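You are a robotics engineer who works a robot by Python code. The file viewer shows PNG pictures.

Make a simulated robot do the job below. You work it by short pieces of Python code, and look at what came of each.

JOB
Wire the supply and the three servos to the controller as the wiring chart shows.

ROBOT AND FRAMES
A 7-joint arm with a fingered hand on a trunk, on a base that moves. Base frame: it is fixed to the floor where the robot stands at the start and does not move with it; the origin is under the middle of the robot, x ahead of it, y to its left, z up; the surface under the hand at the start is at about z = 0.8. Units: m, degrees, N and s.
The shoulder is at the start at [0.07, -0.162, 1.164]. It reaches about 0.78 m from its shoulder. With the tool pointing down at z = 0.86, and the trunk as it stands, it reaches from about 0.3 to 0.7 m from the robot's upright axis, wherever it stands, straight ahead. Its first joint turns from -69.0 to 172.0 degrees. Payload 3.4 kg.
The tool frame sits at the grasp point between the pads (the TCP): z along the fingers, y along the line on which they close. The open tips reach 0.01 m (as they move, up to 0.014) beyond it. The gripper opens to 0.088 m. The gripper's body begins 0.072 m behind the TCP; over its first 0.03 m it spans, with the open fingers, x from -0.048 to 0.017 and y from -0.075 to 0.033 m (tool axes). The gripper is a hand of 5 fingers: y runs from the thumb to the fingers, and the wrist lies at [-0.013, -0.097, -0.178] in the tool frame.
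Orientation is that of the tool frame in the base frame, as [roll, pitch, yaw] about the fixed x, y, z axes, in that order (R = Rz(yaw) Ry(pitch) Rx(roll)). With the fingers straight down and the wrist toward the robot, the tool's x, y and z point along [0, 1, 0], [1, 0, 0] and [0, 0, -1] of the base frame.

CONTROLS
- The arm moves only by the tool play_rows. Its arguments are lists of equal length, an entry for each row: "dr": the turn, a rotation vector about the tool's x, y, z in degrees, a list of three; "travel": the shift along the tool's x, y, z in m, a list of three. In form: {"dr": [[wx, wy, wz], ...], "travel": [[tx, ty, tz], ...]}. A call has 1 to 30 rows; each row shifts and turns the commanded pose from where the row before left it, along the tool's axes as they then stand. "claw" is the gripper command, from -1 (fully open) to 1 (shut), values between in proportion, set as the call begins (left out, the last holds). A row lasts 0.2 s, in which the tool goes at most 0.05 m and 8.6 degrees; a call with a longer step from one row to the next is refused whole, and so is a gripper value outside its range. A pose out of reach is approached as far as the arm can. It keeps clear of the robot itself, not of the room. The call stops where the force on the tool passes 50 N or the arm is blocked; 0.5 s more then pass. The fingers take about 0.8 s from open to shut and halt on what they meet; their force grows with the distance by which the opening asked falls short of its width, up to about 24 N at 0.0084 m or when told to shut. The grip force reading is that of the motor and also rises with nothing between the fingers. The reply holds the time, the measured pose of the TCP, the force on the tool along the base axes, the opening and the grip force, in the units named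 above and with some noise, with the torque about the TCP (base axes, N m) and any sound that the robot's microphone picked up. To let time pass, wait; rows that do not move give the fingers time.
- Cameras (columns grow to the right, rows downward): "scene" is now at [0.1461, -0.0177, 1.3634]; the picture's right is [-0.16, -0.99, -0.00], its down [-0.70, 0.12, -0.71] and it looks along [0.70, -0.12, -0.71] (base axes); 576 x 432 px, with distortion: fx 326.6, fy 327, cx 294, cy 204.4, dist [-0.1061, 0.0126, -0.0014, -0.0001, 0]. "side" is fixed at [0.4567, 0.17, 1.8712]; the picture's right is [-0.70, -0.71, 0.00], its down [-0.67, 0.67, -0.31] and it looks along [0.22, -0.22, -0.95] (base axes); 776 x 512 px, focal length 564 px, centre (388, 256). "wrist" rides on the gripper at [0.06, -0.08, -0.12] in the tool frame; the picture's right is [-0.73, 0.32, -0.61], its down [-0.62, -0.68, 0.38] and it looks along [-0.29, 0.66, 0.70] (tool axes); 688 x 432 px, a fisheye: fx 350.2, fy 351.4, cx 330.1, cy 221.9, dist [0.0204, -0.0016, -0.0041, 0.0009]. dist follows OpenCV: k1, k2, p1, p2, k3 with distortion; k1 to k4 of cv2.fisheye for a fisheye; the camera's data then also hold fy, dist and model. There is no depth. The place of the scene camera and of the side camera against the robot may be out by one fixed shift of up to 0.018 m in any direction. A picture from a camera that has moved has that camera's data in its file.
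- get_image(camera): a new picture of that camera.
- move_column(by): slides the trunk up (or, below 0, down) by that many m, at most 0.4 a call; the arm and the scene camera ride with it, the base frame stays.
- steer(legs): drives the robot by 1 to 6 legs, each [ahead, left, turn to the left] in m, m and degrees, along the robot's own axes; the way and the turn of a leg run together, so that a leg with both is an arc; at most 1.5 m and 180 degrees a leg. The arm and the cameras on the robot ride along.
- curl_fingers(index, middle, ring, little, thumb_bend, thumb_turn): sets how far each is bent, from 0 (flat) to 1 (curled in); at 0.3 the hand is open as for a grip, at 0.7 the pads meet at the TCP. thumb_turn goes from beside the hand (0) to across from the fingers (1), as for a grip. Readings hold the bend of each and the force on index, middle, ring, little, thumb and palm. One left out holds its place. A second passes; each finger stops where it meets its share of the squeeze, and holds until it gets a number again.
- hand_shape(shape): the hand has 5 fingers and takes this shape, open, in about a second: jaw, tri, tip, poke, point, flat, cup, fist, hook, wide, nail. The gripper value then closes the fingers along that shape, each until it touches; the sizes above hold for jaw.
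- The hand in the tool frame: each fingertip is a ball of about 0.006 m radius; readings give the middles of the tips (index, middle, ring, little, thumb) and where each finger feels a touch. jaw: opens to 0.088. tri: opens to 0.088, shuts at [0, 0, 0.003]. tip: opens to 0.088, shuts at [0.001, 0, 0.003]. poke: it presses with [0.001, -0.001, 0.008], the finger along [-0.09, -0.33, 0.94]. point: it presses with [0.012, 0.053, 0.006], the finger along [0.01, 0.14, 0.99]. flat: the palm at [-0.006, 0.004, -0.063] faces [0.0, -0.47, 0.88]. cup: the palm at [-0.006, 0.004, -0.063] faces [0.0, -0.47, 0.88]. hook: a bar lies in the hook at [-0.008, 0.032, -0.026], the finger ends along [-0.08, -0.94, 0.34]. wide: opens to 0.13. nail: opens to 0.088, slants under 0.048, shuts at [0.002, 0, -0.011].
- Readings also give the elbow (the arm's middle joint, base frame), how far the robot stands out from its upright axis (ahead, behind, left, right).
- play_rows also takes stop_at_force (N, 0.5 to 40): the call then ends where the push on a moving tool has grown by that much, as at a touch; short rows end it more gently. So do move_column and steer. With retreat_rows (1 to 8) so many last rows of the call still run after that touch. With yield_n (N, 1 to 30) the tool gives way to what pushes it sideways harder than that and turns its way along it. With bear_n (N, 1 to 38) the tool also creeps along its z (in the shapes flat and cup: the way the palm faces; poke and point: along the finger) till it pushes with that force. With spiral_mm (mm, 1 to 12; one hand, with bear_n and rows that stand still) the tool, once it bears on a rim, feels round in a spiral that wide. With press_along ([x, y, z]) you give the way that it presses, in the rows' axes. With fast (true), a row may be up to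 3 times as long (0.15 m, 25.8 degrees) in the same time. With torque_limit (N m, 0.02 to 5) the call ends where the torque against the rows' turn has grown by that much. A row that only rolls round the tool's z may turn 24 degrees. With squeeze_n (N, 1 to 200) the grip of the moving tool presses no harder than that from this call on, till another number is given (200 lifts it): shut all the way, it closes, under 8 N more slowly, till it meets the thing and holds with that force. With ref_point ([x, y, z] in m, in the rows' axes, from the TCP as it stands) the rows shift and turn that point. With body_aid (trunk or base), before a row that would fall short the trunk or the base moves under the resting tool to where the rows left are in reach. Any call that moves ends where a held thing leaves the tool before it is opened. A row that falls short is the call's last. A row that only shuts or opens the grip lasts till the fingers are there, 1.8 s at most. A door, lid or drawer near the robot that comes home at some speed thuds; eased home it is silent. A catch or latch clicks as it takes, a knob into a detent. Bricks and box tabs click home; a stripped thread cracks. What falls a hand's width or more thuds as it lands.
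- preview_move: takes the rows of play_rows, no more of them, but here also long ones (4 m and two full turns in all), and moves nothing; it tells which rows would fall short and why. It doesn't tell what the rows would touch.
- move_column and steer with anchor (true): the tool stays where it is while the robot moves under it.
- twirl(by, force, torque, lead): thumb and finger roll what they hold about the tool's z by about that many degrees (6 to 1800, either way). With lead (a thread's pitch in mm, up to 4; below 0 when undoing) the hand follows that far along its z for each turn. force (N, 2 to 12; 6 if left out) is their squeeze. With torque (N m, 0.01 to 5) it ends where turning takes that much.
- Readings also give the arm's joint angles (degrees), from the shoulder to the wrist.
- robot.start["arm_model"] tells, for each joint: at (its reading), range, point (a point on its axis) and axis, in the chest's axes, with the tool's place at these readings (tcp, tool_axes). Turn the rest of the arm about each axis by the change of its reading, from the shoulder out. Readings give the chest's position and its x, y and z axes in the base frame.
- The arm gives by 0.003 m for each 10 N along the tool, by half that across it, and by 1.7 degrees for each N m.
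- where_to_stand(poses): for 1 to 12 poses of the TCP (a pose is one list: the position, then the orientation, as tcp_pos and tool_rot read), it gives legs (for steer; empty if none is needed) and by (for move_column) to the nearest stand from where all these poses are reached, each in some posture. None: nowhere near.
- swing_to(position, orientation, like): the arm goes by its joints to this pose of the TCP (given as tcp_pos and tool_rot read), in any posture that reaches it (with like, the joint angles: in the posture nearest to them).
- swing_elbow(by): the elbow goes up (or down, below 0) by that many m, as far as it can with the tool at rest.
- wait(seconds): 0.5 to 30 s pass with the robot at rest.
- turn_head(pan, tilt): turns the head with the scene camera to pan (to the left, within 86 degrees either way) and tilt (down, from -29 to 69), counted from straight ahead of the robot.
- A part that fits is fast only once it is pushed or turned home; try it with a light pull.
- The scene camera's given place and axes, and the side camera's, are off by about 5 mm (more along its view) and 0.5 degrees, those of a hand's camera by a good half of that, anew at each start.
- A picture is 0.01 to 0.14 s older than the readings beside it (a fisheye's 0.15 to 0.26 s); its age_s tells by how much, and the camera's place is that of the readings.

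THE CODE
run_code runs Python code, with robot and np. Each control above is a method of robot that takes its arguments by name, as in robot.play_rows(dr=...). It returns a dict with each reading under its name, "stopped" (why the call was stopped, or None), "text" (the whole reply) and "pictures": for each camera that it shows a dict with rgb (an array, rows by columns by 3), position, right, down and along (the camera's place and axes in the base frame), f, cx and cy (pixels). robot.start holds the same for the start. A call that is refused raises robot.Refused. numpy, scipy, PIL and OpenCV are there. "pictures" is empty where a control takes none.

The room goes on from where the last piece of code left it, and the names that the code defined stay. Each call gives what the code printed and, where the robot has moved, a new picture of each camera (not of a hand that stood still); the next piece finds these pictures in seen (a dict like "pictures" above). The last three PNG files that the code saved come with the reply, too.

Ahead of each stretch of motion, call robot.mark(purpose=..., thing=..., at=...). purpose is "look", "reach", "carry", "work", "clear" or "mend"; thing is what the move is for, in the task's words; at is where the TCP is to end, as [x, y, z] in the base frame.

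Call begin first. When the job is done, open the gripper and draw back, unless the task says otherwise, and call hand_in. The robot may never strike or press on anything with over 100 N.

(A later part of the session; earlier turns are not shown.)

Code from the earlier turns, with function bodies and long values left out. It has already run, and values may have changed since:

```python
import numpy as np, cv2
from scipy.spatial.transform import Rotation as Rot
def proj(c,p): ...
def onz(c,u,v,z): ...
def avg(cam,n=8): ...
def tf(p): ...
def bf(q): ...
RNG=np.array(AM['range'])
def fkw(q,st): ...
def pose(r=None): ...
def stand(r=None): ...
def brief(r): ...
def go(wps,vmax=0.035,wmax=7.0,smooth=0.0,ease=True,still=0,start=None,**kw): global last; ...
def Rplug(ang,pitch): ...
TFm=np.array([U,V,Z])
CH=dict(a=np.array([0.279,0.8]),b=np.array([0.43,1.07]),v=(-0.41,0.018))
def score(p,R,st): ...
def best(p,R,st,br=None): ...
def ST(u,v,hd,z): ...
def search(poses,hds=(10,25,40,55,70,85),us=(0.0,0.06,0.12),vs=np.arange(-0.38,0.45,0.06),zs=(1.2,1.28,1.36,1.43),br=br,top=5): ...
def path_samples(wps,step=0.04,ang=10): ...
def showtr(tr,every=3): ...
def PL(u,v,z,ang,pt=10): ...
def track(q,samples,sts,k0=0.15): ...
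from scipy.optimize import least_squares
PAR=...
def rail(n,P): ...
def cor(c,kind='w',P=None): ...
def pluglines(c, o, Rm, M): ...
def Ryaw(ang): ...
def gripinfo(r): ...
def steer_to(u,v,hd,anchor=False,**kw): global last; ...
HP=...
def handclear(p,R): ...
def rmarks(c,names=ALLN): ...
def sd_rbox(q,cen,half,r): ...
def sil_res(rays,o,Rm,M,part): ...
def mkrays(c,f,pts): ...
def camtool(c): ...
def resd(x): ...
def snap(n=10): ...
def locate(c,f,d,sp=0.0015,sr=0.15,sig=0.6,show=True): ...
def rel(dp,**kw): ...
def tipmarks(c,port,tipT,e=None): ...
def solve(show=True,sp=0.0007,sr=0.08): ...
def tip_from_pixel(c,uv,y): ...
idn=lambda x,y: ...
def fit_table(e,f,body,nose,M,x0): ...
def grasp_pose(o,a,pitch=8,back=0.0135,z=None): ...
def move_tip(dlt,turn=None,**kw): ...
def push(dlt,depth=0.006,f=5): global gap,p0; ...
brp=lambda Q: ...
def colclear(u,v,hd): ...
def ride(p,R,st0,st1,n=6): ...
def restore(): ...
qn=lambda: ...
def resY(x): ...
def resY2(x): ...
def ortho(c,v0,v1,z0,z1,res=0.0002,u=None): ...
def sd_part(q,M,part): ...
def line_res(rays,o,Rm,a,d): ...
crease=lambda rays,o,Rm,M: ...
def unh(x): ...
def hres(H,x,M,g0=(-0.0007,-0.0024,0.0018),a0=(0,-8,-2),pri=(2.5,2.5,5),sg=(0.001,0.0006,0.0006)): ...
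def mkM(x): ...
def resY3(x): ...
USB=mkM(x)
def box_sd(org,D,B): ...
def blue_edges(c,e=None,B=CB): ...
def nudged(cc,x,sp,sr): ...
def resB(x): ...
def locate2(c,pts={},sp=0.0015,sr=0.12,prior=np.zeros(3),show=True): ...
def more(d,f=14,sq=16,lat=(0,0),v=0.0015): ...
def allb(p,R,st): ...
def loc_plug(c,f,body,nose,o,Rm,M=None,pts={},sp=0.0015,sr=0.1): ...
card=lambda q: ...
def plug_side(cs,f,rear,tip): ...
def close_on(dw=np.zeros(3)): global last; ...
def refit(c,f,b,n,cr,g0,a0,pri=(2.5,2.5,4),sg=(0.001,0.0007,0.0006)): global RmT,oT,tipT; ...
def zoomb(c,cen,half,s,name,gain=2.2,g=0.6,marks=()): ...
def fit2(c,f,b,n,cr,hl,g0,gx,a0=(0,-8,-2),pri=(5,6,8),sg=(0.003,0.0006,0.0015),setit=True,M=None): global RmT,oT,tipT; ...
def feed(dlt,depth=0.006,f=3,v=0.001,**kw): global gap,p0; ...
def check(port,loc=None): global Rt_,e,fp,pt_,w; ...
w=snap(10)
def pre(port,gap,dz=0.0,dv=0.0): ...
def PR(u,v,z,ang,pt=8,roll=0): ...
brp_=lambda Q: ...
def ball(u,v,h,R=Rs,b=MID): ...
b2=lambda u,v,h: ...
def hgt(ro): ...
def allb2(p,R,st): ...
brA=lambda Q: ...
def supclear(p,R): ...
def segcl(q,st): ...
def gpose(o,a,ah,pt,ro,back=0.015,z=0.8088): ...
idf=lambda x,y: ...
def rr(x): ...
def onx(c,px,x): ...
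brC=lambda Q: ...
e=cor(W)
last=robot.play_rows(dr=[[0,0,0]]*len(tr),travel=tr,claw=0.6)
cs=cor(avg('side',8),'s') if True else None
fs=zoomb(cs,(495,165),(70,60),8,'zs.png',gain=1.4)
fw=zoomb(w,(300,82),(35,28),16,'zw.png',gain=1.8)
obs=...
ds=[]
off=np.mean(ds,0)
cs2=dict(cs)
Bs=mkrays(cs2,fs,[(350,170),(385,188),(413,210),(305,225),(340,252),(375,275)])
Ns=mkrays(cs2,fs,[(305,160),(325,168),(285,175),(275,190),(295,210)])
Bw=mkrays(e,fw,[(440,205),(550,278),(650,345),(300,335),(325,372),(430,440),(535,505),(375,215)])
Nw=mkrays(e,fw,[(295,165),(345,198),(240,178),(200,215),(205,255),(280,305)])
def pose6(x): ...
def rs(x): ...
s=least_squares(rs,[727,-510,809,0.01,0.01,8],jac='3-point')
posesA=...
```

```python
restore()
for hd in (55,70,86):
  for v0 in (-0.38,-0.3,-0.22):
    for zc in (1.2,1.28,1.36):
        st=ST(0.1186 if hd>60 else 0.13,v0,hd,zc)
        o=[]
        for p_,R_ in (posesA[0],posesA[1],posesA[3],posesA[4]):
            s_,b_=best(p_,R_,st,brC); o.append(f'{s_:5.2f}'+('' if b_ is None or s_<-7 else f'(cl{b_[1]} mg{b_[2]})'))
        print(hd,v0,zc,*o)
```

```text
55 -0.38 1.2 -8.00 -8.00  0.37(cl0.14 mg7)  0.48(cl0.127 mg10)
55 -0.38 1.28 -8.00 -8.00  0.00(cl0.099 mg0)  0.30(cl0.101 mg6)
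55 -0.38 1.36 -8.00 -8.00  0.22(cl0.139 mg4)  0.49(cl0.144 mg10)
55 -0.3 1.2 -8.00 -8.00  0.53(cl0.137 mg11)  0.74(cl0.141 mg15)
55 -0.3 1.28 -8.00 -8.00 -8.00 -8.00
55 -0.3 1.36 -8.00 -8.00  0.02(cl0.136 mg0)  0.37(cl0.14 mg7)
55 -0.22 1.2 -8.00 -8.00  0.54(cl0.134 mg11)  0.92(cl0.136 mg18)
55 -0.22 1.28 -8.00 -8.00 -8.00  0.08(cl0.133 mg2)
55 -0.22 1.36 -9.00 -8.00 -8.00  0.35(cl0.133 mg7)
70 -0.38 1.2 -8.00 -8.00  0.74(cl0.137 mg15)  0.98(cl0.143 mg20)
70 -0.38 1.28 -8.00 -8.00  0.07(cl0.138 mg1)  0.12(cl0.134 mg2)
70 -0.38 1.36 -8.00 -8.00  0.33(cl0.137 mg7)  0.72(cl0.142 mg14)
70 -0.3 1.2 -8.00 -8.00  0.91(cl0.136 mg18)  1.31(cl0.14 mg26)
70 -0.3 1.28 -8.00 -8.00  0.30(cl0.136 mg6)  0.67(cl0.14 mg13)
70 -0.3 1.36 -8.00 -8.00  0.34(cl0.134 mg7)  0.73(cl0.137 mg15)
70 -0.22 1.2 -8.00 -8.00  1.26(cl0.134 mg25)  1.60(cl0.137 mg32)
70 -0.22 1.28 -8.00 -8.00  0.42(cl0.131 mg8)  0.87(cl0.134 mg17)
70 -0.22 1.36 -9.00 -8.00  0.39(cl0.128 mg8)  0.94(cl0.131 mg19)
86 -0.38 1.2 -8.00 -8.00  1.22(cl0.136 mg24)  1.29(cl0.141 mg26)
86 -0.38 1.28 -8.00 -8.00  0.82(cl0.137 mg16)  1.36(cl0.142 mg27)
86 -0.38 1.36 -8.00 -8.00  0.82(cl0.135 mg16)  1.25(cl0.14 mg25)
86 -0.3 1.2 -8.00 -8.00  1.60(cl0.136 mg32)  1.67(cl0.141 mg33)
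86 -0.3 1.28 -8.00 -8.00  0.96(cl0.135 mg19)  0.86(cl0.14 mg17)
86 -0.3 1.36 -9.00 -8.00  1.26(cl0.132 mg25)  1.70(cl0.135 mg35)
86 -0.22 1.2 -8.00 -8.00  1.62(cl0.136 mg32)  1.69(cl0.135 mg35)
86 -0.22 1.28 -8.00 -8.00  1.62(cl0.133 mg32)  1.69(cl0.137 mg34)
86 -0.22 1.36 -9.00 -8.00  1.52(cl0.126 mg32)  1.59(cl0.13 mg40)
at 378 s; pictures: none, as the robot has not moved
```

```python
restore()
print(RNG)
for hd in (40,55,70,86,100):
  for v0 in (-0.38,-0.28,-0.18):
    for zc in (1.2,1.3,1.4):
        st=ST(0.1186,v0,hd,zc)
        a=allb2(*posesA[0],st); b=allb2(*posesA[3],st)
        if a: print(hd,v0,zc,'A:',a,'\n        pwr:',b)
```

```text
.  104. -119.   69.    6.] cl 0.108 mg 12']
55 -0.28 1.2 A: ['A(q5<0,q6+) 0.35 [  82.   81. -129.   76. -105.   74.  -45.] cl 0.119 mg 7', 'D(q6-,q7+) 0.35 [  82.   81. -129.   76.   75.  -74.  135.] cl 0.119 mg 7'] 
        pwr: ['A(q5<0,q6+) 1.33 [ -38.  114.  -39.  117. -118.   49.    4.] cl 0.132 mg 27', 'C(q6-,q7-) 0.46 [ -57.  127.  -35.  117.   60.  -33. -162.] cl 0.134 mg 9', 'D(q6-,q7+) 0.23 [ 44. 102. -98. 117.  56. -74. 167.] cl 0.1 mg 5']
55 -0.28 1.3 A: ['A(q5<0,q6+) 1.12 [  57.   64. -125.   53.  -92.   58.  -48.] cl 0.167 mg 22', 'D(q6-,q7+) 1.12 [  57.   64. -125.   53.   88.  -58.  132.] cl 0.167 mg 22'] 
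        pwr: ['A(q5<0,q6+) 0.91 [  40.   85. -108.  101. -127.   63.   -4.] cl 0.13 mg 18', 'D(q6-,q7+) 0.28 [-42.  76. -12. 101.  45. -75. 164.] cl 0.104 mg 6']
55 -0.18 1.2 A: ['A(q5<0,q6+) 0.86 [  74.   87. -127.   66. -102.   64.  -58.] cl 0.113 mg 17', 'D(q6-,q7+) 0.86 [  74.   87. -127.   66.   78.  -64.  122.] cl 0.113 mg 17'] 
        pwr: ['A(q5<0,q6+) 1.49 [ -33.  113.  -59.  107. -124.   32.    1.] cl 0.125 mg 33', 'C(q6-,q7-) 0.53 [ -55.  120.  -50.  107.   47.  -21. -159.] cl 0.13 mg 11', 'D(q6-,q7+) 0.89 [  61.  112. -119.  107.   53.  -63.  152.] cl 0.103 mg 18']
55 -0.18 1.3 A: ['A(q5<0,q6+) 1.56 [  41.   66. -116.   37.  -82.   50.  -67.] cl 0.146 mg 31', 'D(q6-,q7+) 1.56 [  41.   66. -116.   37.   98.  -50.  113.] cl 0.146 mg 31'] 
        pwr: ['A(q5<0,q6+) 1.40 [  -6.   90.  -74.   90. -127.   45.  -10.] cl 0.12 mg 36', 'D(q6-,q7+) 0.11 [ -6.  90. -74.  90.  53. -45. 170.] cl 0.12 mg 2']
70 -0.38 1.2 A: ['A(q5<0,q6+) 0.65 [-53.  97.  -5.  82. -93.  67. -35.] cl 0.137 mg 13', 'D(q6-,q7+) 0.65 [-53.  97.  -5.  82.  87. -67. 145.] cl 0.137 mg 13'] 
        pwr: ['A(q5<0,q6+) 1.08 [ -40.  115.  -44.  122. -115.   44.   18.] cl 0.138 mg 22', 'C(q6-,q7-) 0.74 [ -49.  120.  -40.  122.   64.  -38. -157.] cl 0.137 mg 15']
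70 -0.38 1.3 A: ['A(q5<0,q6+) 1.12 [  49.   72. -117.   60.  -89.   59.  -39.] cl 0.179 mg 22', 'D(q6-,q7+) 1.12 [  49.   72. -117.   60.   91.  -59.  141.] cl 0.179 mg 22'] 
        pwr: ['A(q5<0,q6+) 0.94 [   7.   87.  -79.  105. -122.   62.    8.] cl 0.138 mg 19', 'C(q6-,q7-) 0.10 [  57.   86. -131.  105.   59.  -59. -170.] cl 0.138 mg 2']
70 -0.28 1.2 A: ['A(q5<0,q6+) 1.52 [-29.  99. -46.  76. -85.  51. -46.] cl 0.138 mg 30', 'D(q6-,q7+) 1.52 [-29.  99. -46.  76.  95. -51. 134.] cl 0.138 mg 30'] 
        pwr: ['A(q5<0,q6+) 1.42 [ -35.  112.  -66.  116. -130.   29.   23.] cl 0.135 mg 28', 'C(q6-,q7-) 0.99 [ -43.  114.  -62.  116.   47.  -27. -152.] cl 0.135 mg 20', 'D(q6-,q7+) 0.50 [  71.  121. -129.  116.   52.  -70.  162.] cl 0.12 mg 10']
70 -0.28 1.3 A: ['A(q5<0,q6+) 1.63 [  30.   76. -108.   53.  -82.   48.  -51.] cl 0.177 mg 33', 'D(q6-,q7+) 1.63 [  30.   76. -108.   53.   98.  -48.  129.] cl 0.177 mg 33'] 
        pwr: ['A(q5<0,q6+) 0.61 [  47.   91. -135.   99. -127.   43.    8.] cl 0.133 mg 12', 'C(q6-,q7-) 0.02 [  47.   91. -135.   99.   53.  -43. -172.] cl 0.133 mg 0']
70 -0.18 1.2 A: ['A(q5<0,q6+) 1.56 [-31.  95. -61.  62. -65.  38. -67.] cl 0.128 mg 35', 'D(q6-,q7+) 1.56 [-31.  95. -61.  62. 115. -38. 113.] cl 0.128 mg 35'] 
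        pwr: ['A(q5<0,q6+) 1.53 [   0.  107. -106.  102. -133.   22.   11.] cl 0.127 mg 31', 'C(q6-,q7-) 1.39 [ -31.  106.  -85.  102.   30.  -15. -144.] cl 0.131 mg 28', 'D(q6-,q7+) 0.68 [  78.  133. -133.  102.   51.  -62.  142.] cl 0.088 mg 14']
70 -0.18 1.3 A: ['A(q5<0,q6+) 1.35 [  13.   69. -116.   29.  -43.   40.  -82.] cl 0.14 mg 27', 'D(q6-,q7+) 1.35 [  11.   70. -110.   29.  132.  -41.   99.] cl 0.14 mg 27'] 
        pwr: ['A(q5<0,q6+) 1.54 [ -28.   88.  -77.   85. -130.   23.   12.] cl 0.127 mg 34', 'C(q6-,q7-) 0.32 [  32.   87. -141.   85.   48.  -20. -163.] cl 0.128 mg 6', 'D(q6-,q7+) 0.13 [ 113.  143. -144.   85.   33.  -69.  128.] cl 0.066 mg 3']
86 -0.38 1.2 A: ['A(q5<0,q6+) 1.84 [-21. 101. -68.  80. -68.  42. -44.] cl 0.142 mg 39', 'D(q6-,q7+) 1.82 [-21. 101. -68.  80. 112. -42. 136.] cl 0.142 mg 36'] 
        pwr: ['A(q5<0,q6+) 1.22 [ -34.  110.  -72.  120. -129.   25.   35.] cl 0.136 mg 24', 'C(q6-,q7-) 1.22 [ -34.  110.  -72.  120.   51.  -25. -145.] cl 0.136 mg 24', 'D(q6-,q7+) 0.14 [  80.  132. -134.  120.   54.  -78.  168.] cl 0.086 mg 3']
86 -0.38 1.3 A: ['A(q5<0,q6+) 1.84 [  15.   80. -102.   58.  -69.   44.  -47.] cl 0.179 mg 37', 'D(q6-,q7+) 1.84 [  15.   80. -102.   58.  111.  -44.  133.] cl 0.179 mg 37'] 
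        pwr: ['A(q5<0,q6+) 1.74 [  11.   90. -106.  103. -122.   37.   22.] cl 0.137 mg 41', 'C(q6-,q7-) 0.72 [  11.   90. -106.  103.   58.  -37. -158.] cl 0.137 mg 14']
86 -0.28 1.2 A: ['A(q5<0,q6+) 1.66 [  12.   96. -114.   70.  -54.   32.  -64.] cl 0.134 mg 33', 'D(q6-,q7+) 1.66 [  12.   96. -114.   70.  126.  -32.  116.] cl 0.134 mg 33'] 
        pwr: ['A(q5<0,q6+) 1.09 [   8.  106. -122.  109. -142.   20.   33.] cl 0.133 mg 22', 'C(q6-,q7-) 1.71 [ -27.  103.  -95.  109.   14.  -16. -116.] cl 0.136 mg 35', 'D(q6-,q7+) 0.40 [  73.  139. -139.  109.   53.  -61.  157.] cl 0.109 mg 8']
86 -0.28 1.3 A: ['A(q5<0,q6+) 2.13 [  -5.   75. -101.   45.  -40.   35.  -71.] cl 0.166 mg 43', 'D(q6-,q7+) 1.99 [-21.  75. -74.  45. 124. -38. 114.] cl 0.167 mg 40'] 
        pwr: ['A(q5<0,q6+) 1.21 [ -15.   86.  -99.   93. -140.   19.   39.] cl 0.134 mg 24', 'C(q6-,q7-) 1.56 [ -15.   86.  -99.   93.   40.  -19. -141.] cl 0.134 mg 31']
86 -0.18 1.2 A: ['A(q5<0,q6+) 0.85 [ -49.   83.  -75.   49.   -6.   30. -105.] cl 0.106 mg 17', 'B(q5>0,q6+) 1.09 [ -36.   83.  -92.   49.    1.   30. -109.] cl 0.105 mg 30', 'D(q6-,q7+) 0.48 [ 107.  131. -137.   49.   63.  -66.  101.] cl 0.074 mg 10'] 
        pwr: ['A(q5<0,q6+) 0.11 [  76.  145. -144.   92. -124.   48.  -40.] cl 0.085 mg 2', 'D(q6-,q7+) 0.11 [  76.  145. -144.   92.   56.  -48.  140.] cl 0.085 mg 2']
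100 -0.38 1.2 A: ['A(q5<0,q6+) 1.56 [-24.  94. -94.  73. -21.  28. -78.] cl 0.128 mg 42', 'D(q6-,q7+) 0.69 [  22.   96. -133.   73.  145.  -30.  112.] cl 0.132 mg 14'] 
        pwr: ['A(q5<0,q6+) 1.02 [  11.  105. -127.  114. -139.   18.   42.] cl 0.134 mg 20', 'B(q5>0,q6+) 0.02 [-60. 102. -70. 114. 164.  13. 110.] cl 0.135 mg 0', 'C(q6-,q7-) 1.50 [ -29.  101.  -96.  114.   11.  -13. -102.] cl 0.135 mg 30', 'D(q6-,q7+) 0.20 [  72.  141. -142.  114.   57.  -63.  168.] cl 0.123 mg 4']
100 -0.38 1.3 A: ['A(q5<0,q6+) 2.30 [ -14.   75. -100.   48.  -24.   35.  -72.] cl 0.165 mg 46', 'B(q5>0,q6+) 0.71 [   5.   72. -133.   48.    0.   33.  -85.] cl 0.156 mg 14', 'D(q6-,q7+) 1.52 [-36.  74. -64.  48. 133. -39. 117.] cl 0.17 mg 30'] 
        pwr: ['A(q5<0,q6+) 1.40 [ -17.   85.  -99.   97. -136.   16.   48.] cl 0.134 mg 28', 'C(q6-,q7-) 1.68 [ -17.   85.  -99.   97.   44.  -16. -132.] cl 0.134 mg 40']
100 -0.28 1.2 A: ['A(q5<0,q6+) 0.43 [  98.  138. -138.   59. -110.   68.  -67.] cl 0.092 mg 9', 'B(q5>0,q6+) 1.07 [ -45.   82.  -91.   59.   17.   29. -112.] cl 0.105 mg 21', 'D(q6-,q7+) 0.72 [ -21.   81. -122.   59. -150.  -31.   60.] cl 0.099 mg 14'] 
        pwr: ['B(q5>0,q6+) 0.71 [ -10.   87. -133.  101.  128.   21.  142.] cl 0.115 mg 14', 'C(q6-,q7-) 0.71 [ -10.   87. -133.  101.  -52.  -21.  -38.] cl 0.115 mg 14']
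100 -0.28 1.3 A: ['A(q5<0,q6+) 0.67 [-34.  56. -93.  15.  -1.  45. -94.] cl 0.106 mg 13', 'B(q5>0,q6+) 0.67 [ -28.   55. -130.   15.   35.   47. -100.] cl 0.103 mg 13', 'D(q6-,q7+) 0.67 [ -28.   55. -130.   15. -145.  -47.   80.] cl 0.103 mg 13'] 
        pwr: ['A(q5<0,q6+) 0.07 [ -65.   73.  -56.   84. -152.   10.   53.] cl 0.13 mg 1', 'B(q5>0,q6+) 1.13 [ -14.   73. -124.   84.  136.   14.  144.] cl 0.13 mg 23', 'C(q6-,q7-) 1.61 [ -30.   75. -103.   84.  -28.  -10.  -59.] cl 0.131 mg 36']
100 -0.18 1.2 A: ['A(q5<0,q6+) 0.17 [ -62.   55.  -56.   16.   -7.   48. -110.] cl 0.058 mg 4', 'B(q5>0,q6+) 0.16 [ -61.   55.  -65.   16.    2.   47. -112.] cl 0.058 mg 5', 'D(q6-,q7+) 0.14 [ -57.   56.  -84.   16. -161.  -48.   65.] cl 0.057 mg 3'] 
        pwr: ['B(q5>0,q6+) 0.41 [ -50.   72. -105.   81.  109.   29.  164.] cl 0.089 mg 8', 'C(q6-,q7-) 0.78 [ -50.   72. -105.   81.  -71.  -29.  -16.] cl 0.089 mg 16']
at 378 s; pictures: none, as the robot has not moved
```

```python
restore()
res_=search(posesA,hds=(80,86),us=(0.1186,),vs=np.arange(-0.37,-0.27,0.02),zs=(1.28,1.31,1.34,1.367),br=brA,top=6)
for v0 in (-0.37,-0.35,-0.33):
  for zc in (1.31,1.34,1.367):
    st=ST(0.1186,v0,86,zc); print(v0,zc,[ (round(best(p_,R_,st,brA)[0],2)) for p_,R_ in posesA], best(*posesA[0],st,brA)[1])
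```

```text
1.66 (86, 0.1186, np.float64(-0.37), 1.31)
     [  11.   78. -100.   54.  -66.   43.  -50.] 0.179 38 [ 0.58 -0.4   1.22]
     [-20.  96. -69.  75. -70.  42. -45.] 0.179 39 [ 0.59 -0.4   1.31]
     [ -4. 106. -90. 101. -93.  33. -13.] 0.205 41 [ 0.59 -0.41  1.37]
     [  -6.   88.  -91.  100. -123.   35.   23.] 0.137 41 [ 0.59 -0.42  1.27]
     [   1.   88.  -98.   98. -131.   37.   34.] 0.142 33 [ 0.59 -0.42  1.27]
1.61 (80, 0.1186, np.float64(-0.35), 1.28)
     [ 19.  84. -97.  63. -81.  49. -43.] 0.178 32 [ 0.58 -0.42  1.22]
     [-25. 102. -59.  81. -74.  45. -43.] 0.179 36 [ 0.59 -0.41  1.31]
     [  7. 111. -90. 106. -97.  43. -17.] 0.205 36 [ 0.57 -0.45  1.36]
     [   3.   94.  -95.  106. -124.   41.   18.] 0.137 38 [ 0.58 -0.44  1.28]
     [  -1.   94.  -91.  105. -132.   43.   28.] 0.142 32 [ 0.58 -0.44  1.27]
1.59 (86, 0.1186, np.float64(-0.37), 1.28)
     [  9.  84. -96.  63. -71.  44. -46.] 0.179 37 [ 0.59 -0.41  1.22]
     [-25. 102. -68.  80. -64.  39. -47.] 0.179 41 [ 0.6  -0.39  1.31]
     [ -5. 111. -90. 105. -90.  32. -16.] 0.205 36 [ 0.58 -0.4   1.36]
     [ -16.   94.  -83.  106. -124.   34.   25.] 0.137 38 [ 0.59 -0.41  1.27]
     [ -22.   93.  -77.  104. -132.   37.   36.] 0.142 32 [ 0.59 -0.41  1.27]
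1.55 (80, 0.1186, np.float64(-0.37), 1.31)
     [  30.   76. -113.   56.  -74.   47.  -45.] 0.179 34 [ 0.58 -0.42  1.22]
     [-34.  97. -44.  77. -80.  50. -39.] 0.179 31 [ 0.59 -0.44  1.31]
     [-14. 106. -73. 103. -96.  39. -12.] 0.205 41 [ 0.59 -0.44  1.37]
     [   3.   89.  -91.  102. -122.   44.   17.] 0.137 37 [ 0.58 -0.46  1.27]
     [  11.   88.  -99.  100. -129.   46.   26.] 0.142 35 [ 0.58 -0.46  1.27]
1.54 (80, 0.1186, np.float64(-0.33), 1.31)
     [  19.   77. -106.   53.  -70.   44.  -51.] 0.179 37 [ 0.58 -0.39  1.21]
     [-16.  95. -67.  74. -78.  45. -44.] 0.179 36 [ 0.59 -0.41  1.31]
     [  3. 106. -92. 100. -98.  37. -16.] 0.205 41 [ 0.58 -0.42  1.37]
     [  13.   89. -109.   99. -125.   36.   19.] 0.136 38 [ 0.58 -0.42  1.27]
     [  17.   88. -112.   97. -133.   38.   30.] 0.14 31 [ 0.58 -0.42  1.27]
1.53 (80, 0.1186, np.float64(-0.31), 1.34)
     [  13.   67. -110.   37.  -54.   42.  -63.] 0.175 35 [ 0.56 -0.37  1.2 ]
     [  5.  89. -90.  67. -77.  44. -48.] 0.179 37 [ 0.58 -0.4   1.31]
     [ -2. 100. -92.  94. -97.  32. -16.] 0.205 47 [ 0.58 -0.4   1.36]
     [   3.   83. -103.   90. -125.   32.   20.] 0.134 39 [ 0.58 -0.4   1.27]
     [ -31.   81.  -63.   88. -133.   38.   25.] 0.137 31 [ 0.57 -0.42  1.27]
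-0.37 1.31 [np.float64(1.89), np.float64(1.95), np.float64(2.07), np.float64(1.73), np.float64(1.66)] (array([  11.,   78., -100.,   54.,  -66.,   43.,  -50.]), np.float64(0.179), 38, array([ 0.58, -0.4 ,  1.22]))
-0.37 1.34 [np.float64(1.89), np.float64(-8.0), np.float64(2.34), np.float64(1.72), np.float64(1.75)] (array([  13.,   69., -109.,   42.,  -54.,   42.,  -57.]), np.float64(0.179), 38, array([ 0.57, -0.38,  1.21]))
-0.37 1.367 [np.float64(0.99), np.float64(1.86), np.float64(2.31), np.float64(1.7), np.float64(1.77)] (array([  12.,   57., -124.,   22.,  -29.,   46.,  -70.]), np.float64(0.153), 20, array([ 0.54, -0.38,  1.18]))
-0.35 1.31 [np.float64(2.04), np.float64(2.06), np.float64(2.1), np.float64(1.42), np.float64(1.53)] (array([  11.,   77., -106.,   52.,  -59.,   40.,  -54.]), np.float64(0.179), 41, array([ 0.58, -0.38,  1.21]))
-0.35 1.34 [np.float64(1.86), np.float64(0.79), np.float64(2.37), np.float64(1.71), np.float64(1.65)] (array([   8.,   68., -107.,   39.,  -50.,   41.,  -61.]), np.float64(0.179), 37, array([ 0.56, -0.37,  1.2 ]))
-0.35 1.367 [-9, np.float64(2.02), np.float64(2.6), np.float64(1.68), np.float64(1.75)] None
-0.33 1.31 [np.float64(2.13), np.float64(2.16), np.float64(2.14), np.float64(1.71), np.float64(1.34)] (array([   5.,   76., -102.,   49.,  -55.,   38.,  -58.]), np.float64(0.179), 43, array([ 0.58, -0.37,  1.21]))
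-0.33 1.34 [np.float64(1.68), np.float64(1.28), np.float64(2.41), np.float64(1.69), np.float64(1.54)] (array([   6.,   67., -111.,   36.,  -41.,   40.,  -67.]), np.float64(0.171), 34, array([ 0.56, -0.36,  1.19]))
-0.33 1.367 [-9, np.float64(2.14), np.float64(2.11), np.float64(1.65), np.float64(1.69)] None
at 378 s; pictures: none, as the robot has not moved
```

```python
restore()
print(CH)
p,R=pose(); st0=stand(); q=qn()
lift=(bf([0.605,-0.185,0.96]),Rplug(1,4))
sm=path_samples([(p,R),lift],0.02,5); trk=track(q,sm,st0); showtr(trk,2)
qL=trk[-1][0]
st1=ST(0.1186,-0.35,85.5,st0[3])
rd,sts,leg=ride(*lift,st0,st1,6); print('leg',leg)
for (p_,R_),s_ in zip(rd,sts): print(tf(p_).round(3),handclear(p_,R_),segcl(qL,s_),round(colclear(*tf([s_[0],s_[1],0])[:2],s_[2]),3))
pA=PL(0.705,-0.517,0.955,3,-6)
Q,cl,mg,EL=score(*pA,st1); m=brA(Q); Q=Q[m]; EL=EL[m]; mg=mg[m]
dd=np.linalg.norm(Q-qL,axis=1)
for i in np.argsort(dd)[:3]: print(Q[i].round(0),dd[i].round(0),mg[i].round(0),tf(EL[i]).round(2))
qT=Q[np.argmin(dd)]
for f in np.linspace(0,1,11):
    qq=qL+(qT-qL)*f; pp,RR,pts,axs=fkw(qq,st1); hq=(pp+HP@RR.T)@TFm.T
    print(round(f,1),tf(pp).round(3),handclear(pp,RR),segcl(qq,st1),'min z',hq[:,2].min().round(3),'min v',hq[:,1].min().round(3),'max u',hq[:,0].max().round(3))
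```

```text
{'a': array([0.279, 0.8  ]), 'b': array([0.43, 1.07]), 'v': (-0.41, 0.018)}
    0 [  21.   78.  -94.   94.   67.  -69. -163.] 0.137 9 [ 0.59 -0.14  1.28]
    2 [  22.   86.  -94.  102.   66.  -66. -163.] 0.14 9 [ 0.59 -0.16  1.32]
    4 [  22.   94.  -93.  109.   66.  -62. -165.] 0.153 7 [ 0.59 -0.17  1.36]
    5 [  22.   98.  -93.  112.   67.  -60. -166.] 0.163 6 [ 0.59 -0.18  1.38]
leg [-0.21437533668444006, -0.051326329215363356, -0.4000000000000057]
[ 0.605 -0.185  0.96 ] (0.12, 0.079) (np.float64(0.299), np.float64(0.163)) 0.053
[ 0.605 -0.23   0.96 ] (0.119, 0.079) (np.float64(0.299), np.float64(0.162)) 0.053
[ 0.604 -0.275  0.96 ] (0.119, 0.079) (np.float64(0.299), np.float64(0.162)) 0.053
[ 0.604 -0.319  0.96 ] (0.119, 0.079) (np.float64(0.3), np.float64(0.162)) 0.054
[ 0.603 -0.364  0.96 ] (0.119, 0.079) (np.float64(0.3), np.float64(0.162)) 0.054
[ 0.603 -0.409  0.96 ] (0.118, 0.079) (np.float64(0.276), np.float64(0.161)) 0.055
[-12.  96. -79.  75. -72.  39. -43.] 217.0 42.0 [ 0.59 -0.39  1.37]
[-32.  96. -61.  75. -68.  36. -44.] 218.0 34.0 [ 0.6  -0.38  1.37]
[ 12.  95. -99.  75. -76.  41. -42.] 218.0 40.0 [ 0.59 -0.4   1.37]
0.0 [ 0.603 -0.409  0.96 ] (0.118, 0.079) (np.float64(0.276), np.float64(0.161)) min z 0.951 min v -0.449 max u 0.675
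0.1 [ 0.653 -0.385  0.949] (0.138, 0.066) (np.float64(0.277), np.float64(0.172)) min z 0.938 min v -0.437 max u 0.702
0.2 [ 0.69  -0.359  0.945] (0.115, 0.059) (np.float64(0.279), np.float64(0.183)) min z 0.931 min v -0.422 max u 0.722
0.3 [ 0.71  -0.335  0.944] (0.089, 0.049) (np.float64(0.281), np.float64(0.195)) min z 0.921 min v -0.406 max u 0.737
0.4 [ 0.715 -0.318  0.941] (0.076, 0.043) (np.float64(0.282), np.float64(0.208)) min z 0.915 min v -0.397 max u 0.748
0.5 [ 0.71  -0.315  0.936] (0.075, 0.039) (np.float64(0.284), np.float64(0.22)) min z 0.911 min v -0.398 max u 0.755
0.6 [ 0.699 -0.326  0.93 ] (0.086, 0.038) (np.float64(0.285), np.float64(0.233)) min z 0.91 min v -0.412 max u 0.76
0.7 [ 0.688 -0.355  0.924] (0.108, 0.041) (np.float64(0.286), np.float64(0.22)) min z 0.909 min v -0.437 max u 0.765
0.8 [ 0.683 -0.4    0.923] (0.109, 0.039) (np.float64(0.287), np.float64(0.208)) min z 0.909 min v -0.473 max u 0.773
0.9 [ 0.688 -0.456  0.932] (0.107, 0.051) (np.float64(0.288), np.float64(0.196)) min z 0.92 min v -0.517 max u 0.783
1.0 [ 0.706 -0.517  0.956] (0.094, 0.082) (np.float64(0.288), np.float64(0.184)) min z 0.947 min v -0.559 max u 0.796
at 378 s; pictures: none, as the robot has not moved
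```

```python
restore()
pA=PL(0.706,-0.517,0.965,3,-6)
robot.mark(purpose='reach',thing='free plug of the green cable',at=[float(x) for x in bf([0.705,-0.517,0.812])])
go([(bf([0.605,-0.185,0.975]),Rplug(1,4))],vmax=0.03,claw=0.2)
if not last['stopped']:
    steer_to(0.1186,-0.35,85.5)
    p,R=pose(); st1=stand(); qL=qn()
    Q,cl,mg,EL=score(*pA,st1); m=brA(Q); Q=Q[m]; mg=mg[m]
    qT=Q[np.argmin(np.linalg.norm(Q-qL,axis=1))]; print(qT.round(0))
    worst=[]
    for f in np.linspace(0,1,11):
        pp,RR,pts,axs=fkw(qL+(qT-qL)*f,st1); worst.append(handclear(pp,RR))
    worst=np.min(worst,0); print('worst',worst)
    if not last['stopped'] and worst[0]>0.05 and worst[1]>0.03:
        last=robot.swing_to(position=[float(x) for x in pA[0]],orientation=[float(x) for x in Rot.from_matrix(pA[1]).as_euler('xyz',degrees=True)],like=[float(x) for x in qT]); brief(last)
```

```text
t 379.0 stop None tcp(uvz) [ 0.6058 -0.1848  0.9764] x [0.9974 0.0174 0.0698] z [ 0.0697  0.0047 -0.9976]
  F(uvz) [-1.   0.1 -0.1] T [-0.01 -0.02  0.05] w 0.034 ff 0.1 [0.1, 0.1, 0.0, 0.0, 0.1, 0.1] q [21.0, 101.1, -91.1, 114.7, 67.4, -60.4, -166.2] elb [ 0.5876 -0.1838  1.3986] chest [ 0.1202 -0.1299  1.3676]
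  > joints allow a turn about the tool's z of: [250.0, -120.0]
t 381.1 stop None tcp(uvz) [ 0.6052 -0.4074  0.9758] x [0.9976 0.0122 0.068 ] z [ 0.0679  0.0061 -0.9977]
  F(uvz) [-0.1 -0.3 -0.3] T [0.02 0.02 0.01] w 0.034 ff 0.1 [0.0, 0.0, 0.0, 0.0, 0.0, 0.0] q [21.0, 101.1, -91.1, 114.7, 67.5, -60.5, -166.3] elb [ 0.59   -0.4058  1.3991] chest [ 0.1211 -0.3517  1.3697]
  base [ 0.1192 -0.3452] 85.7 stands out [0.261, 0.261, 0.261, 0.534]
[-59. 101. -45.  77. -54.  29. -50.]
worst [0.093 0.061]
t 384.5 stop None tcp(uvz) [ 0.7058 -0.5159  0.9648] x [ 0.9926  0.0555 -0.108 ] z [-0.1081 -0.0008 -0.9941]
  F(uvz) [-0.1 -0.8 -0.5] T [0.02 0.02 0.02] w 0.034 ff 0.0 [0.0, 0.0, 0.0, 0.0, 0.0, 0.0] q [-56.6, 101.7, -47.4, 78.0, -54.0, 28.6, -50.6] elb [ 0.6012 -0.3457  1.3767] chest [ 0.121  -0.3508  1.369 ]
at 384 s; pictures: scene, wrist, side
```

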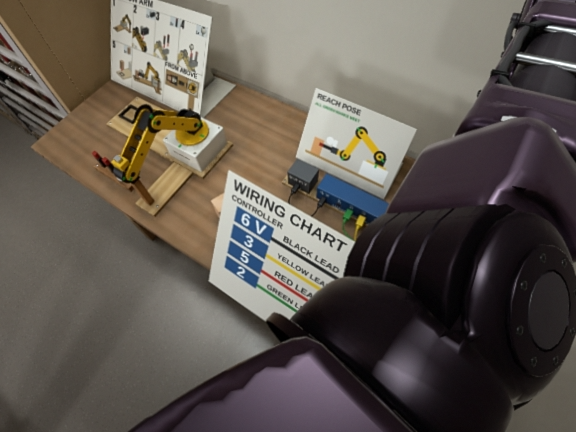

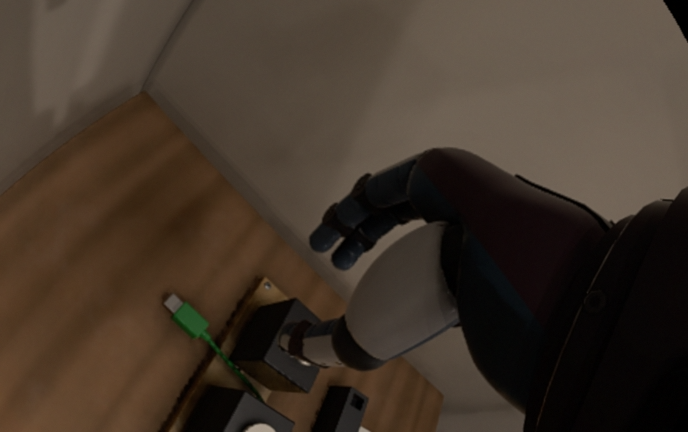

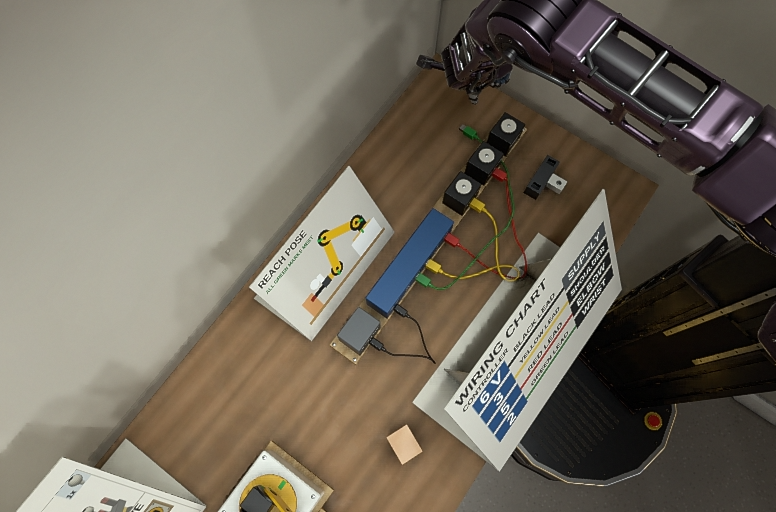

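```python
restore()
w_hi=snap(8)
last=robot.move_column(by=-0.056); brief(last)
w=snap(12); e=cor(w,'w')
names=['wr_TBR','wr_TBL','wr_TFL','wr_TFR','el_TBR','el_TFR','wr_BBL','wr_BBR','wr_BFL']
fq=zoomb(w,(270,330),(110,100),5,'zq.png',gain=2.2,marks=rmarks(e,names))
for n_ in names: print(n_,(np.array(proj(e,rail(n_,PAR)))-[160,230])*5)
c2=proj(e,bf([0.707,-0.517,0.809])); print(c2)
fp=zoomb(w,(int(c2[0]),int(c2[1])),(45,45),12,'zp.png',gain=2.0)
```

```text
t 385.7 stop None tcp(uvz) [ 0.7059 -0.516   0.9094] x [ 0.9928  0.0555 -0.1063] z [-0.1064 -0.0007 -0.9943]
  F(uvz) [ 0.1  0.6 -0.3] T [-0.03 -0.    0.  ] w 0.034 ff 0.1 [0.0, 0.0, 0.1, 0.1, 0.0, 0.0] q [-55.1, 101.5, -48.5, 78.1, -54.7, 29.0, -50.3] elb [ 0.6006 -0.3483  1.321 ] chest [ 0.1211 -0.3502  1.3121]
zq.png origin 160 230 scale 5
wr_TBR [924.6397 279.6168]
wr_TBL [762.6251 641.5606]
wr_TFL [1010.4461  831.2474]
wr_TFR [1129.4619  484.597 ]
el_TBR [669.056  843.6233]
el_TFR [ 941.0766 1017.692 ]
wr_BBL [524.1078 650.676 ]
wr_BBR [689.1289 341.8366]
wr_BFL [757.3808 821.1668]
[215.8512 314.8044]
zp.png origin 170 269 scale 12
at 386 s; pictures: scene, wrist, side, zq.png, zp.png
```

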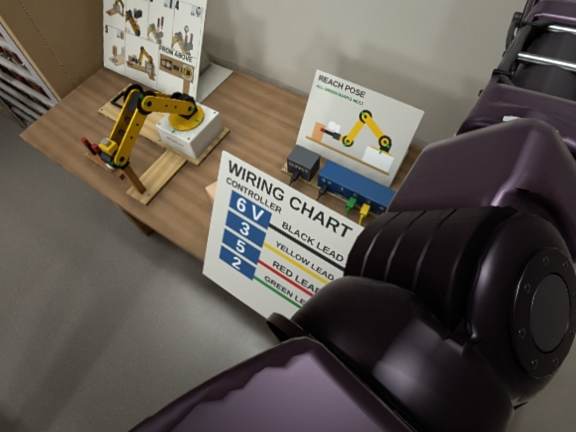

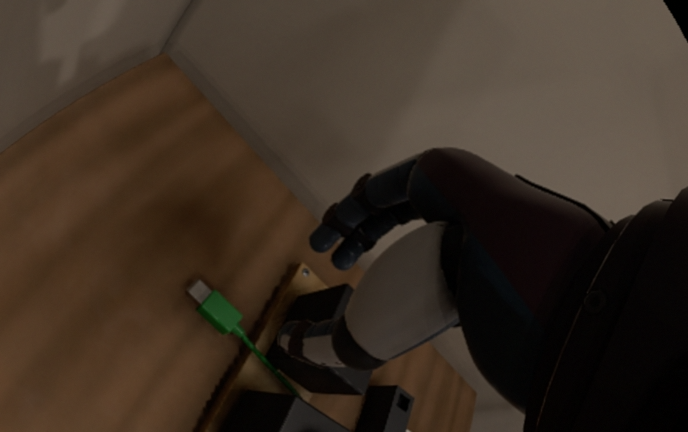

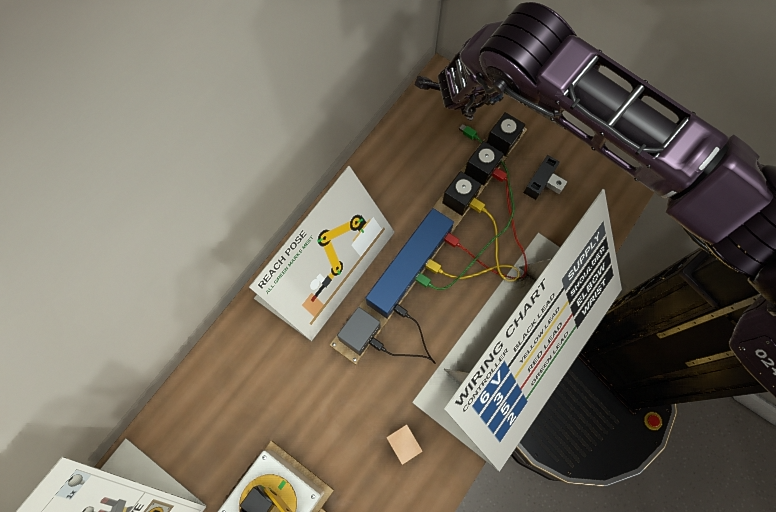

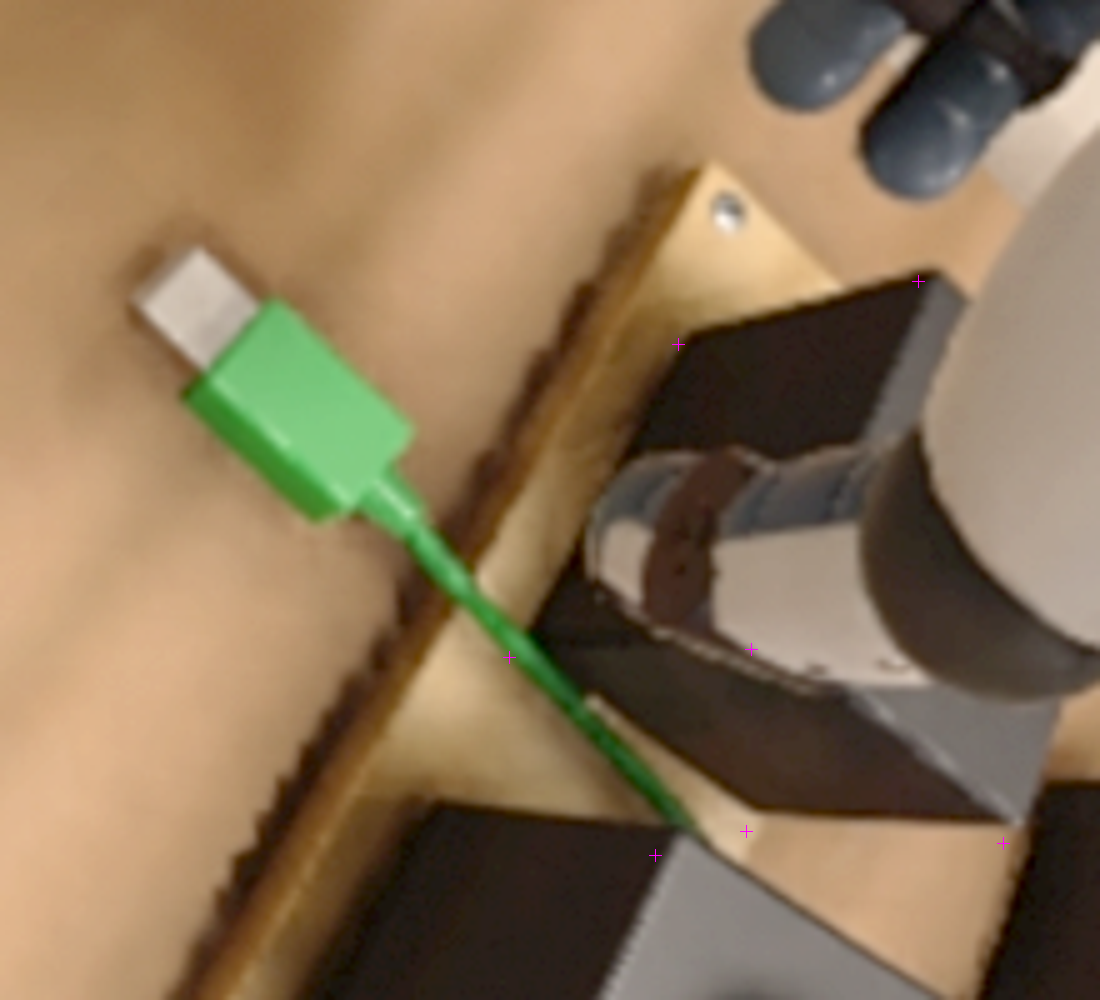

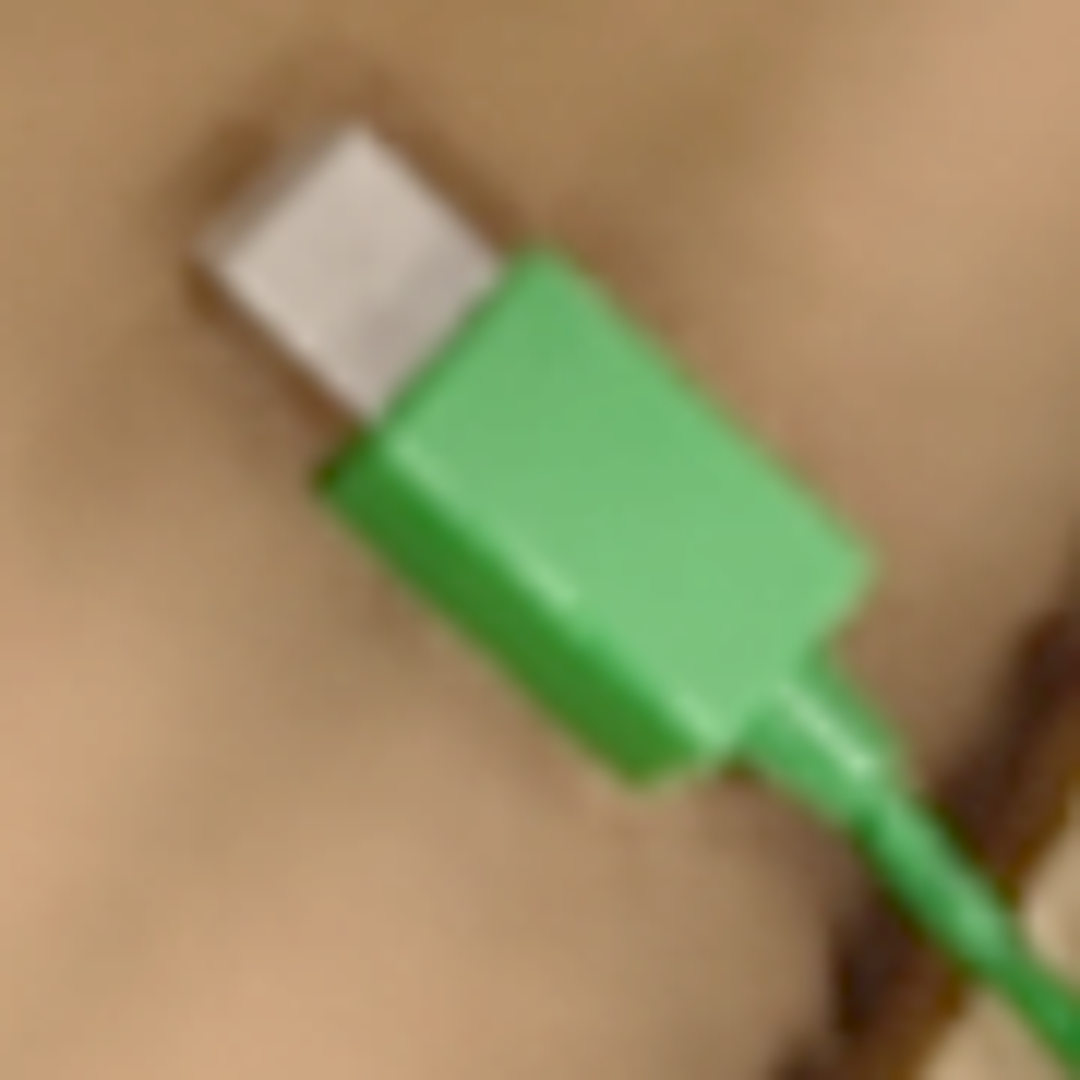

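```python
restore()
e_far=None
e,pt_,Rt_=locate(w,fq,{'wr_TBR':(932,268),'wr_BBR':(688,335),'wr_BBL':(528,632),'wr_BFL':(760,812),'wr_TFL':(1020,823),'el_TBR':(680,826)},sp=0.003,sr=0.2)
p,R=pose(); dcam=pt_-p; print('tcp by camera minus reading',tf(dcam))
bp=[(550,243),(640,333),(750,437),(875,555),(845,605),(312,485),(400,570),(520,682),(635,790),(690,770),(510,268),(375,418),(445,340)]
np_=[(358,118),(420,182),(490,252),(290,160),(190,248),(205,300),(270,365),(330,425)]
Bn=mkrays(e,fp,bp[:10]); Nn=mkrays(e,fp,np_[:5])
Fr=mkrays(e,fp,[(500,275),(445,340),(385,410)])
def rs(x):
    o,Rm=pose6(x)
    return np.r_[sil_res(Bn,o,Rm,USB,'b')/0.0003,sil_res(Nn,o,Rm,USB,'n')/0.0003,line_res(Fr,o,Rm,[0,0,USB['h']/2],[0,1,0])/0.0003,sil_res(Bs,o,Rm,USB,'b')/0.001,sil_res(Ns,o,Rm,USB,'n')/0.001,sil_res(Bw,o,Rm,USB,'b')/0.001,sil_res(Nw,o,Rm,USB,'n')/0.001,x[3]/15,x[4]/15]
for x0 in ([719,-517,809,0.01,0.01,0],[719,-517,809,10,15,-10]):
    s=least_squares(rs,x0,jac='3-point',loss='soft_l1',f_scale=2); print(s.x.round(1),np.sqrt(np.diag(np.linalg.pinv(s.jac.T@s.jac))).round(1),np.sqrt(np.mean(s.fun**2)))
oA,RA=pose6(s.x); print(tf(RA[:,0]),tf(RA[:,1]))
zoomb(w,(int(c2[0]),int(c2[1])),(45,45),12,'zp.png',gain=2.0,marks=pluglines(e,oA,RA,USB))
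zoomb(cs,(475,135),(25,22),20,'zs.png',gain=1.4,marks=pluglines(cs2,oA,RA,USB))
```

```text
camera shift uvz mm [-0.65  2.16 -1.21] turn [-0.15  0.11  0.06] res px [-0.2 -0.2  1.3 -0.7  0.3  1.4  0.4 -0.1 -0.6 -0.7 -0.7  0.6]
tcp by camera minus reading [ 0.0008  0.     -0.0005]
[ 718.7 -519.4  807.2    1.6    6.7   -5.9] [0.1 0.2 0.4 2.6 0.9 0.8] 0.7945697517670663
[ 718.7 -519.4  807.2    3.     6.8   -6.2] [0.2 0.2 0.4 2.9 1.  0.7] 0.7927365085123338
[ 0.9879 -0.1006 -0.1181] [0.1073 0.9929 0.0518]
zp.png origin 170 269 scale 12
zs.png origin 450 113 scale 20
at 386 s; pictures: zp.png, zs.png
```

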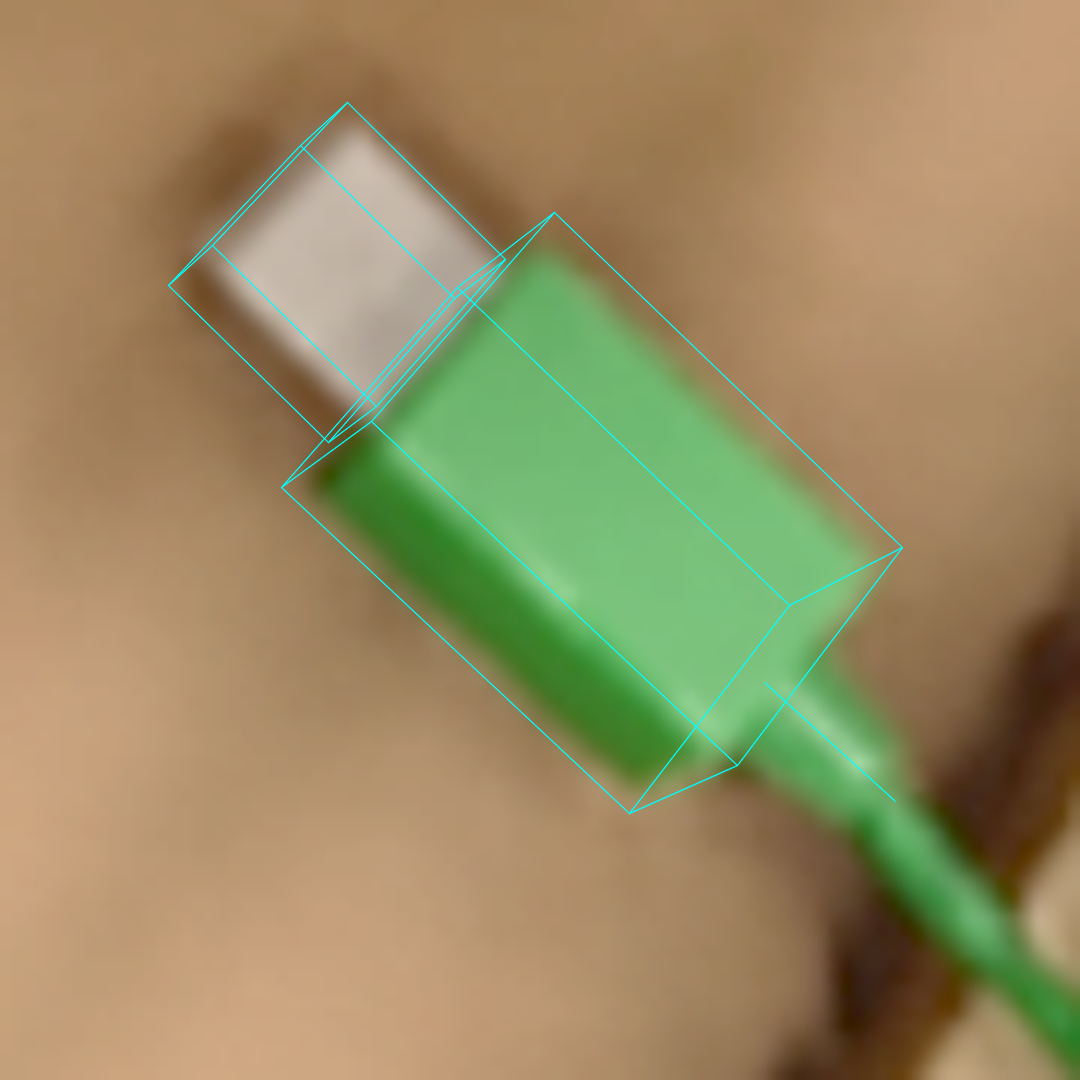

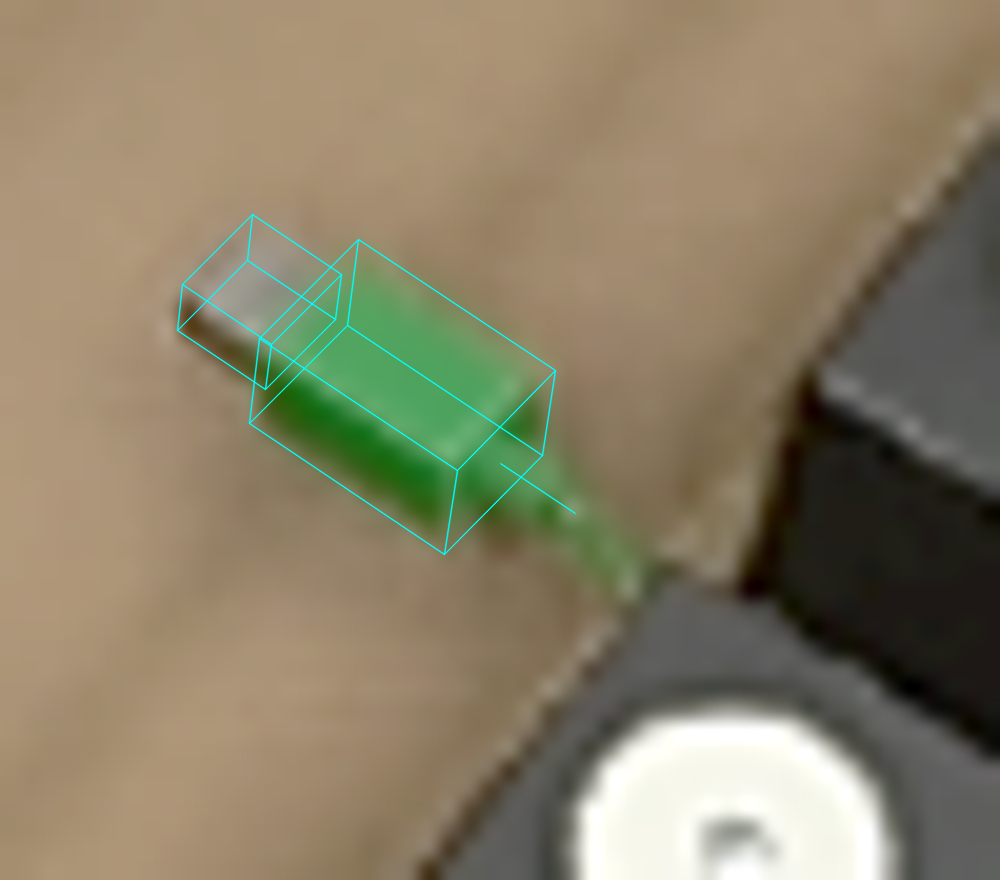

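```python
restore()
g=oA-0.0155*RA[:,0]; g[2]=0.8098
Rg=Rplug(-13,-8.5); pg=g-Rg@np.array([0,-0.001,0.003])-dcam
print(tf(pg))
robot.mark(purpose='reach',thing='free plug of the green cable',at=[float(x) for x in pg])
go([(pg+bf([0.006,0,0.045]),Rg)],vmax=0.02,claw=0.3)
go([(pg+bf([0.002,0,0.012]),Rg),(pg,Rg)],vmax=0.005,ease=False,stop_at_force=2.2,still=2); gripinfo(last)
w=snap(10); e=cor(w,'w')
fp=zoomb(w,(310,290),(70,60),8,'zp.png',gain=2.2,marks=pluglines(e,oA-dcam,RA,USB))
```

```text
[ 0.7028 -0.519   0.8132]
t 387.1 stop None tcp(uvz) [ 0.7078 -0.5198  0.8564] x [ 0.9625 -0.2275 -0.1478] z [-0.1454  0.0272 -0.989 ]
  F(uvz) [0.1 1.  0.2] T [0.01 0.01 0.02] w 0.0309 ff 0.2 [0.0, 0.0, 0.1, 0.1, 0.0, 0.0] q [-39.5, 80.0, -35.5, 52.3, -68.2, 58.8, -48.5] elb [ 0.5764 -0.4169  1.2421] chest [ 0.1219 -0.3504  1.3108]
  > joints allow a turn about the tool's z of: [20.0, -40.0]
t 389.5 stop None tcp(uvz) [ 0.704  -0.5189  0.8142] x [ 0.9646 -0.2174 -0.1495] z [-0.1447  0.038  -0.9887]
  F(uvz) [ 0.5  0.5 -0.7] T [-0.02  0.    0.05] w 0.0309 ff 0.1 [0.1, 0.0, 0.0, 0.1, 0.0, 0.0] q [-24.6, 69.0, -37.8, 38.9, -79.8, 63.3, -51.6] elb [ 0.557  -0.416   1.1861] chest [ 0.1218 -0.3506  1.3108]
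  > mean force: [0.28, 0.24, 0.3]
  > joints allow a turn about the tool's z of: [0.0, -50.0]
389.5 idx [ 6.7 22.4  4.4] mid [-6.9 20.7  2.8] th [  0.7 -22.1   1.9] yaw 7.1 [0.1, 0.0, 0.0, 0.1, 0.0, 0.0] [0.55, 0.56, 0.95, 0.96, 0.55, 1.0]
zp.png origin 240 230 scale 8
at 390 s; pictures: scene, wrist, side, zp.png
```

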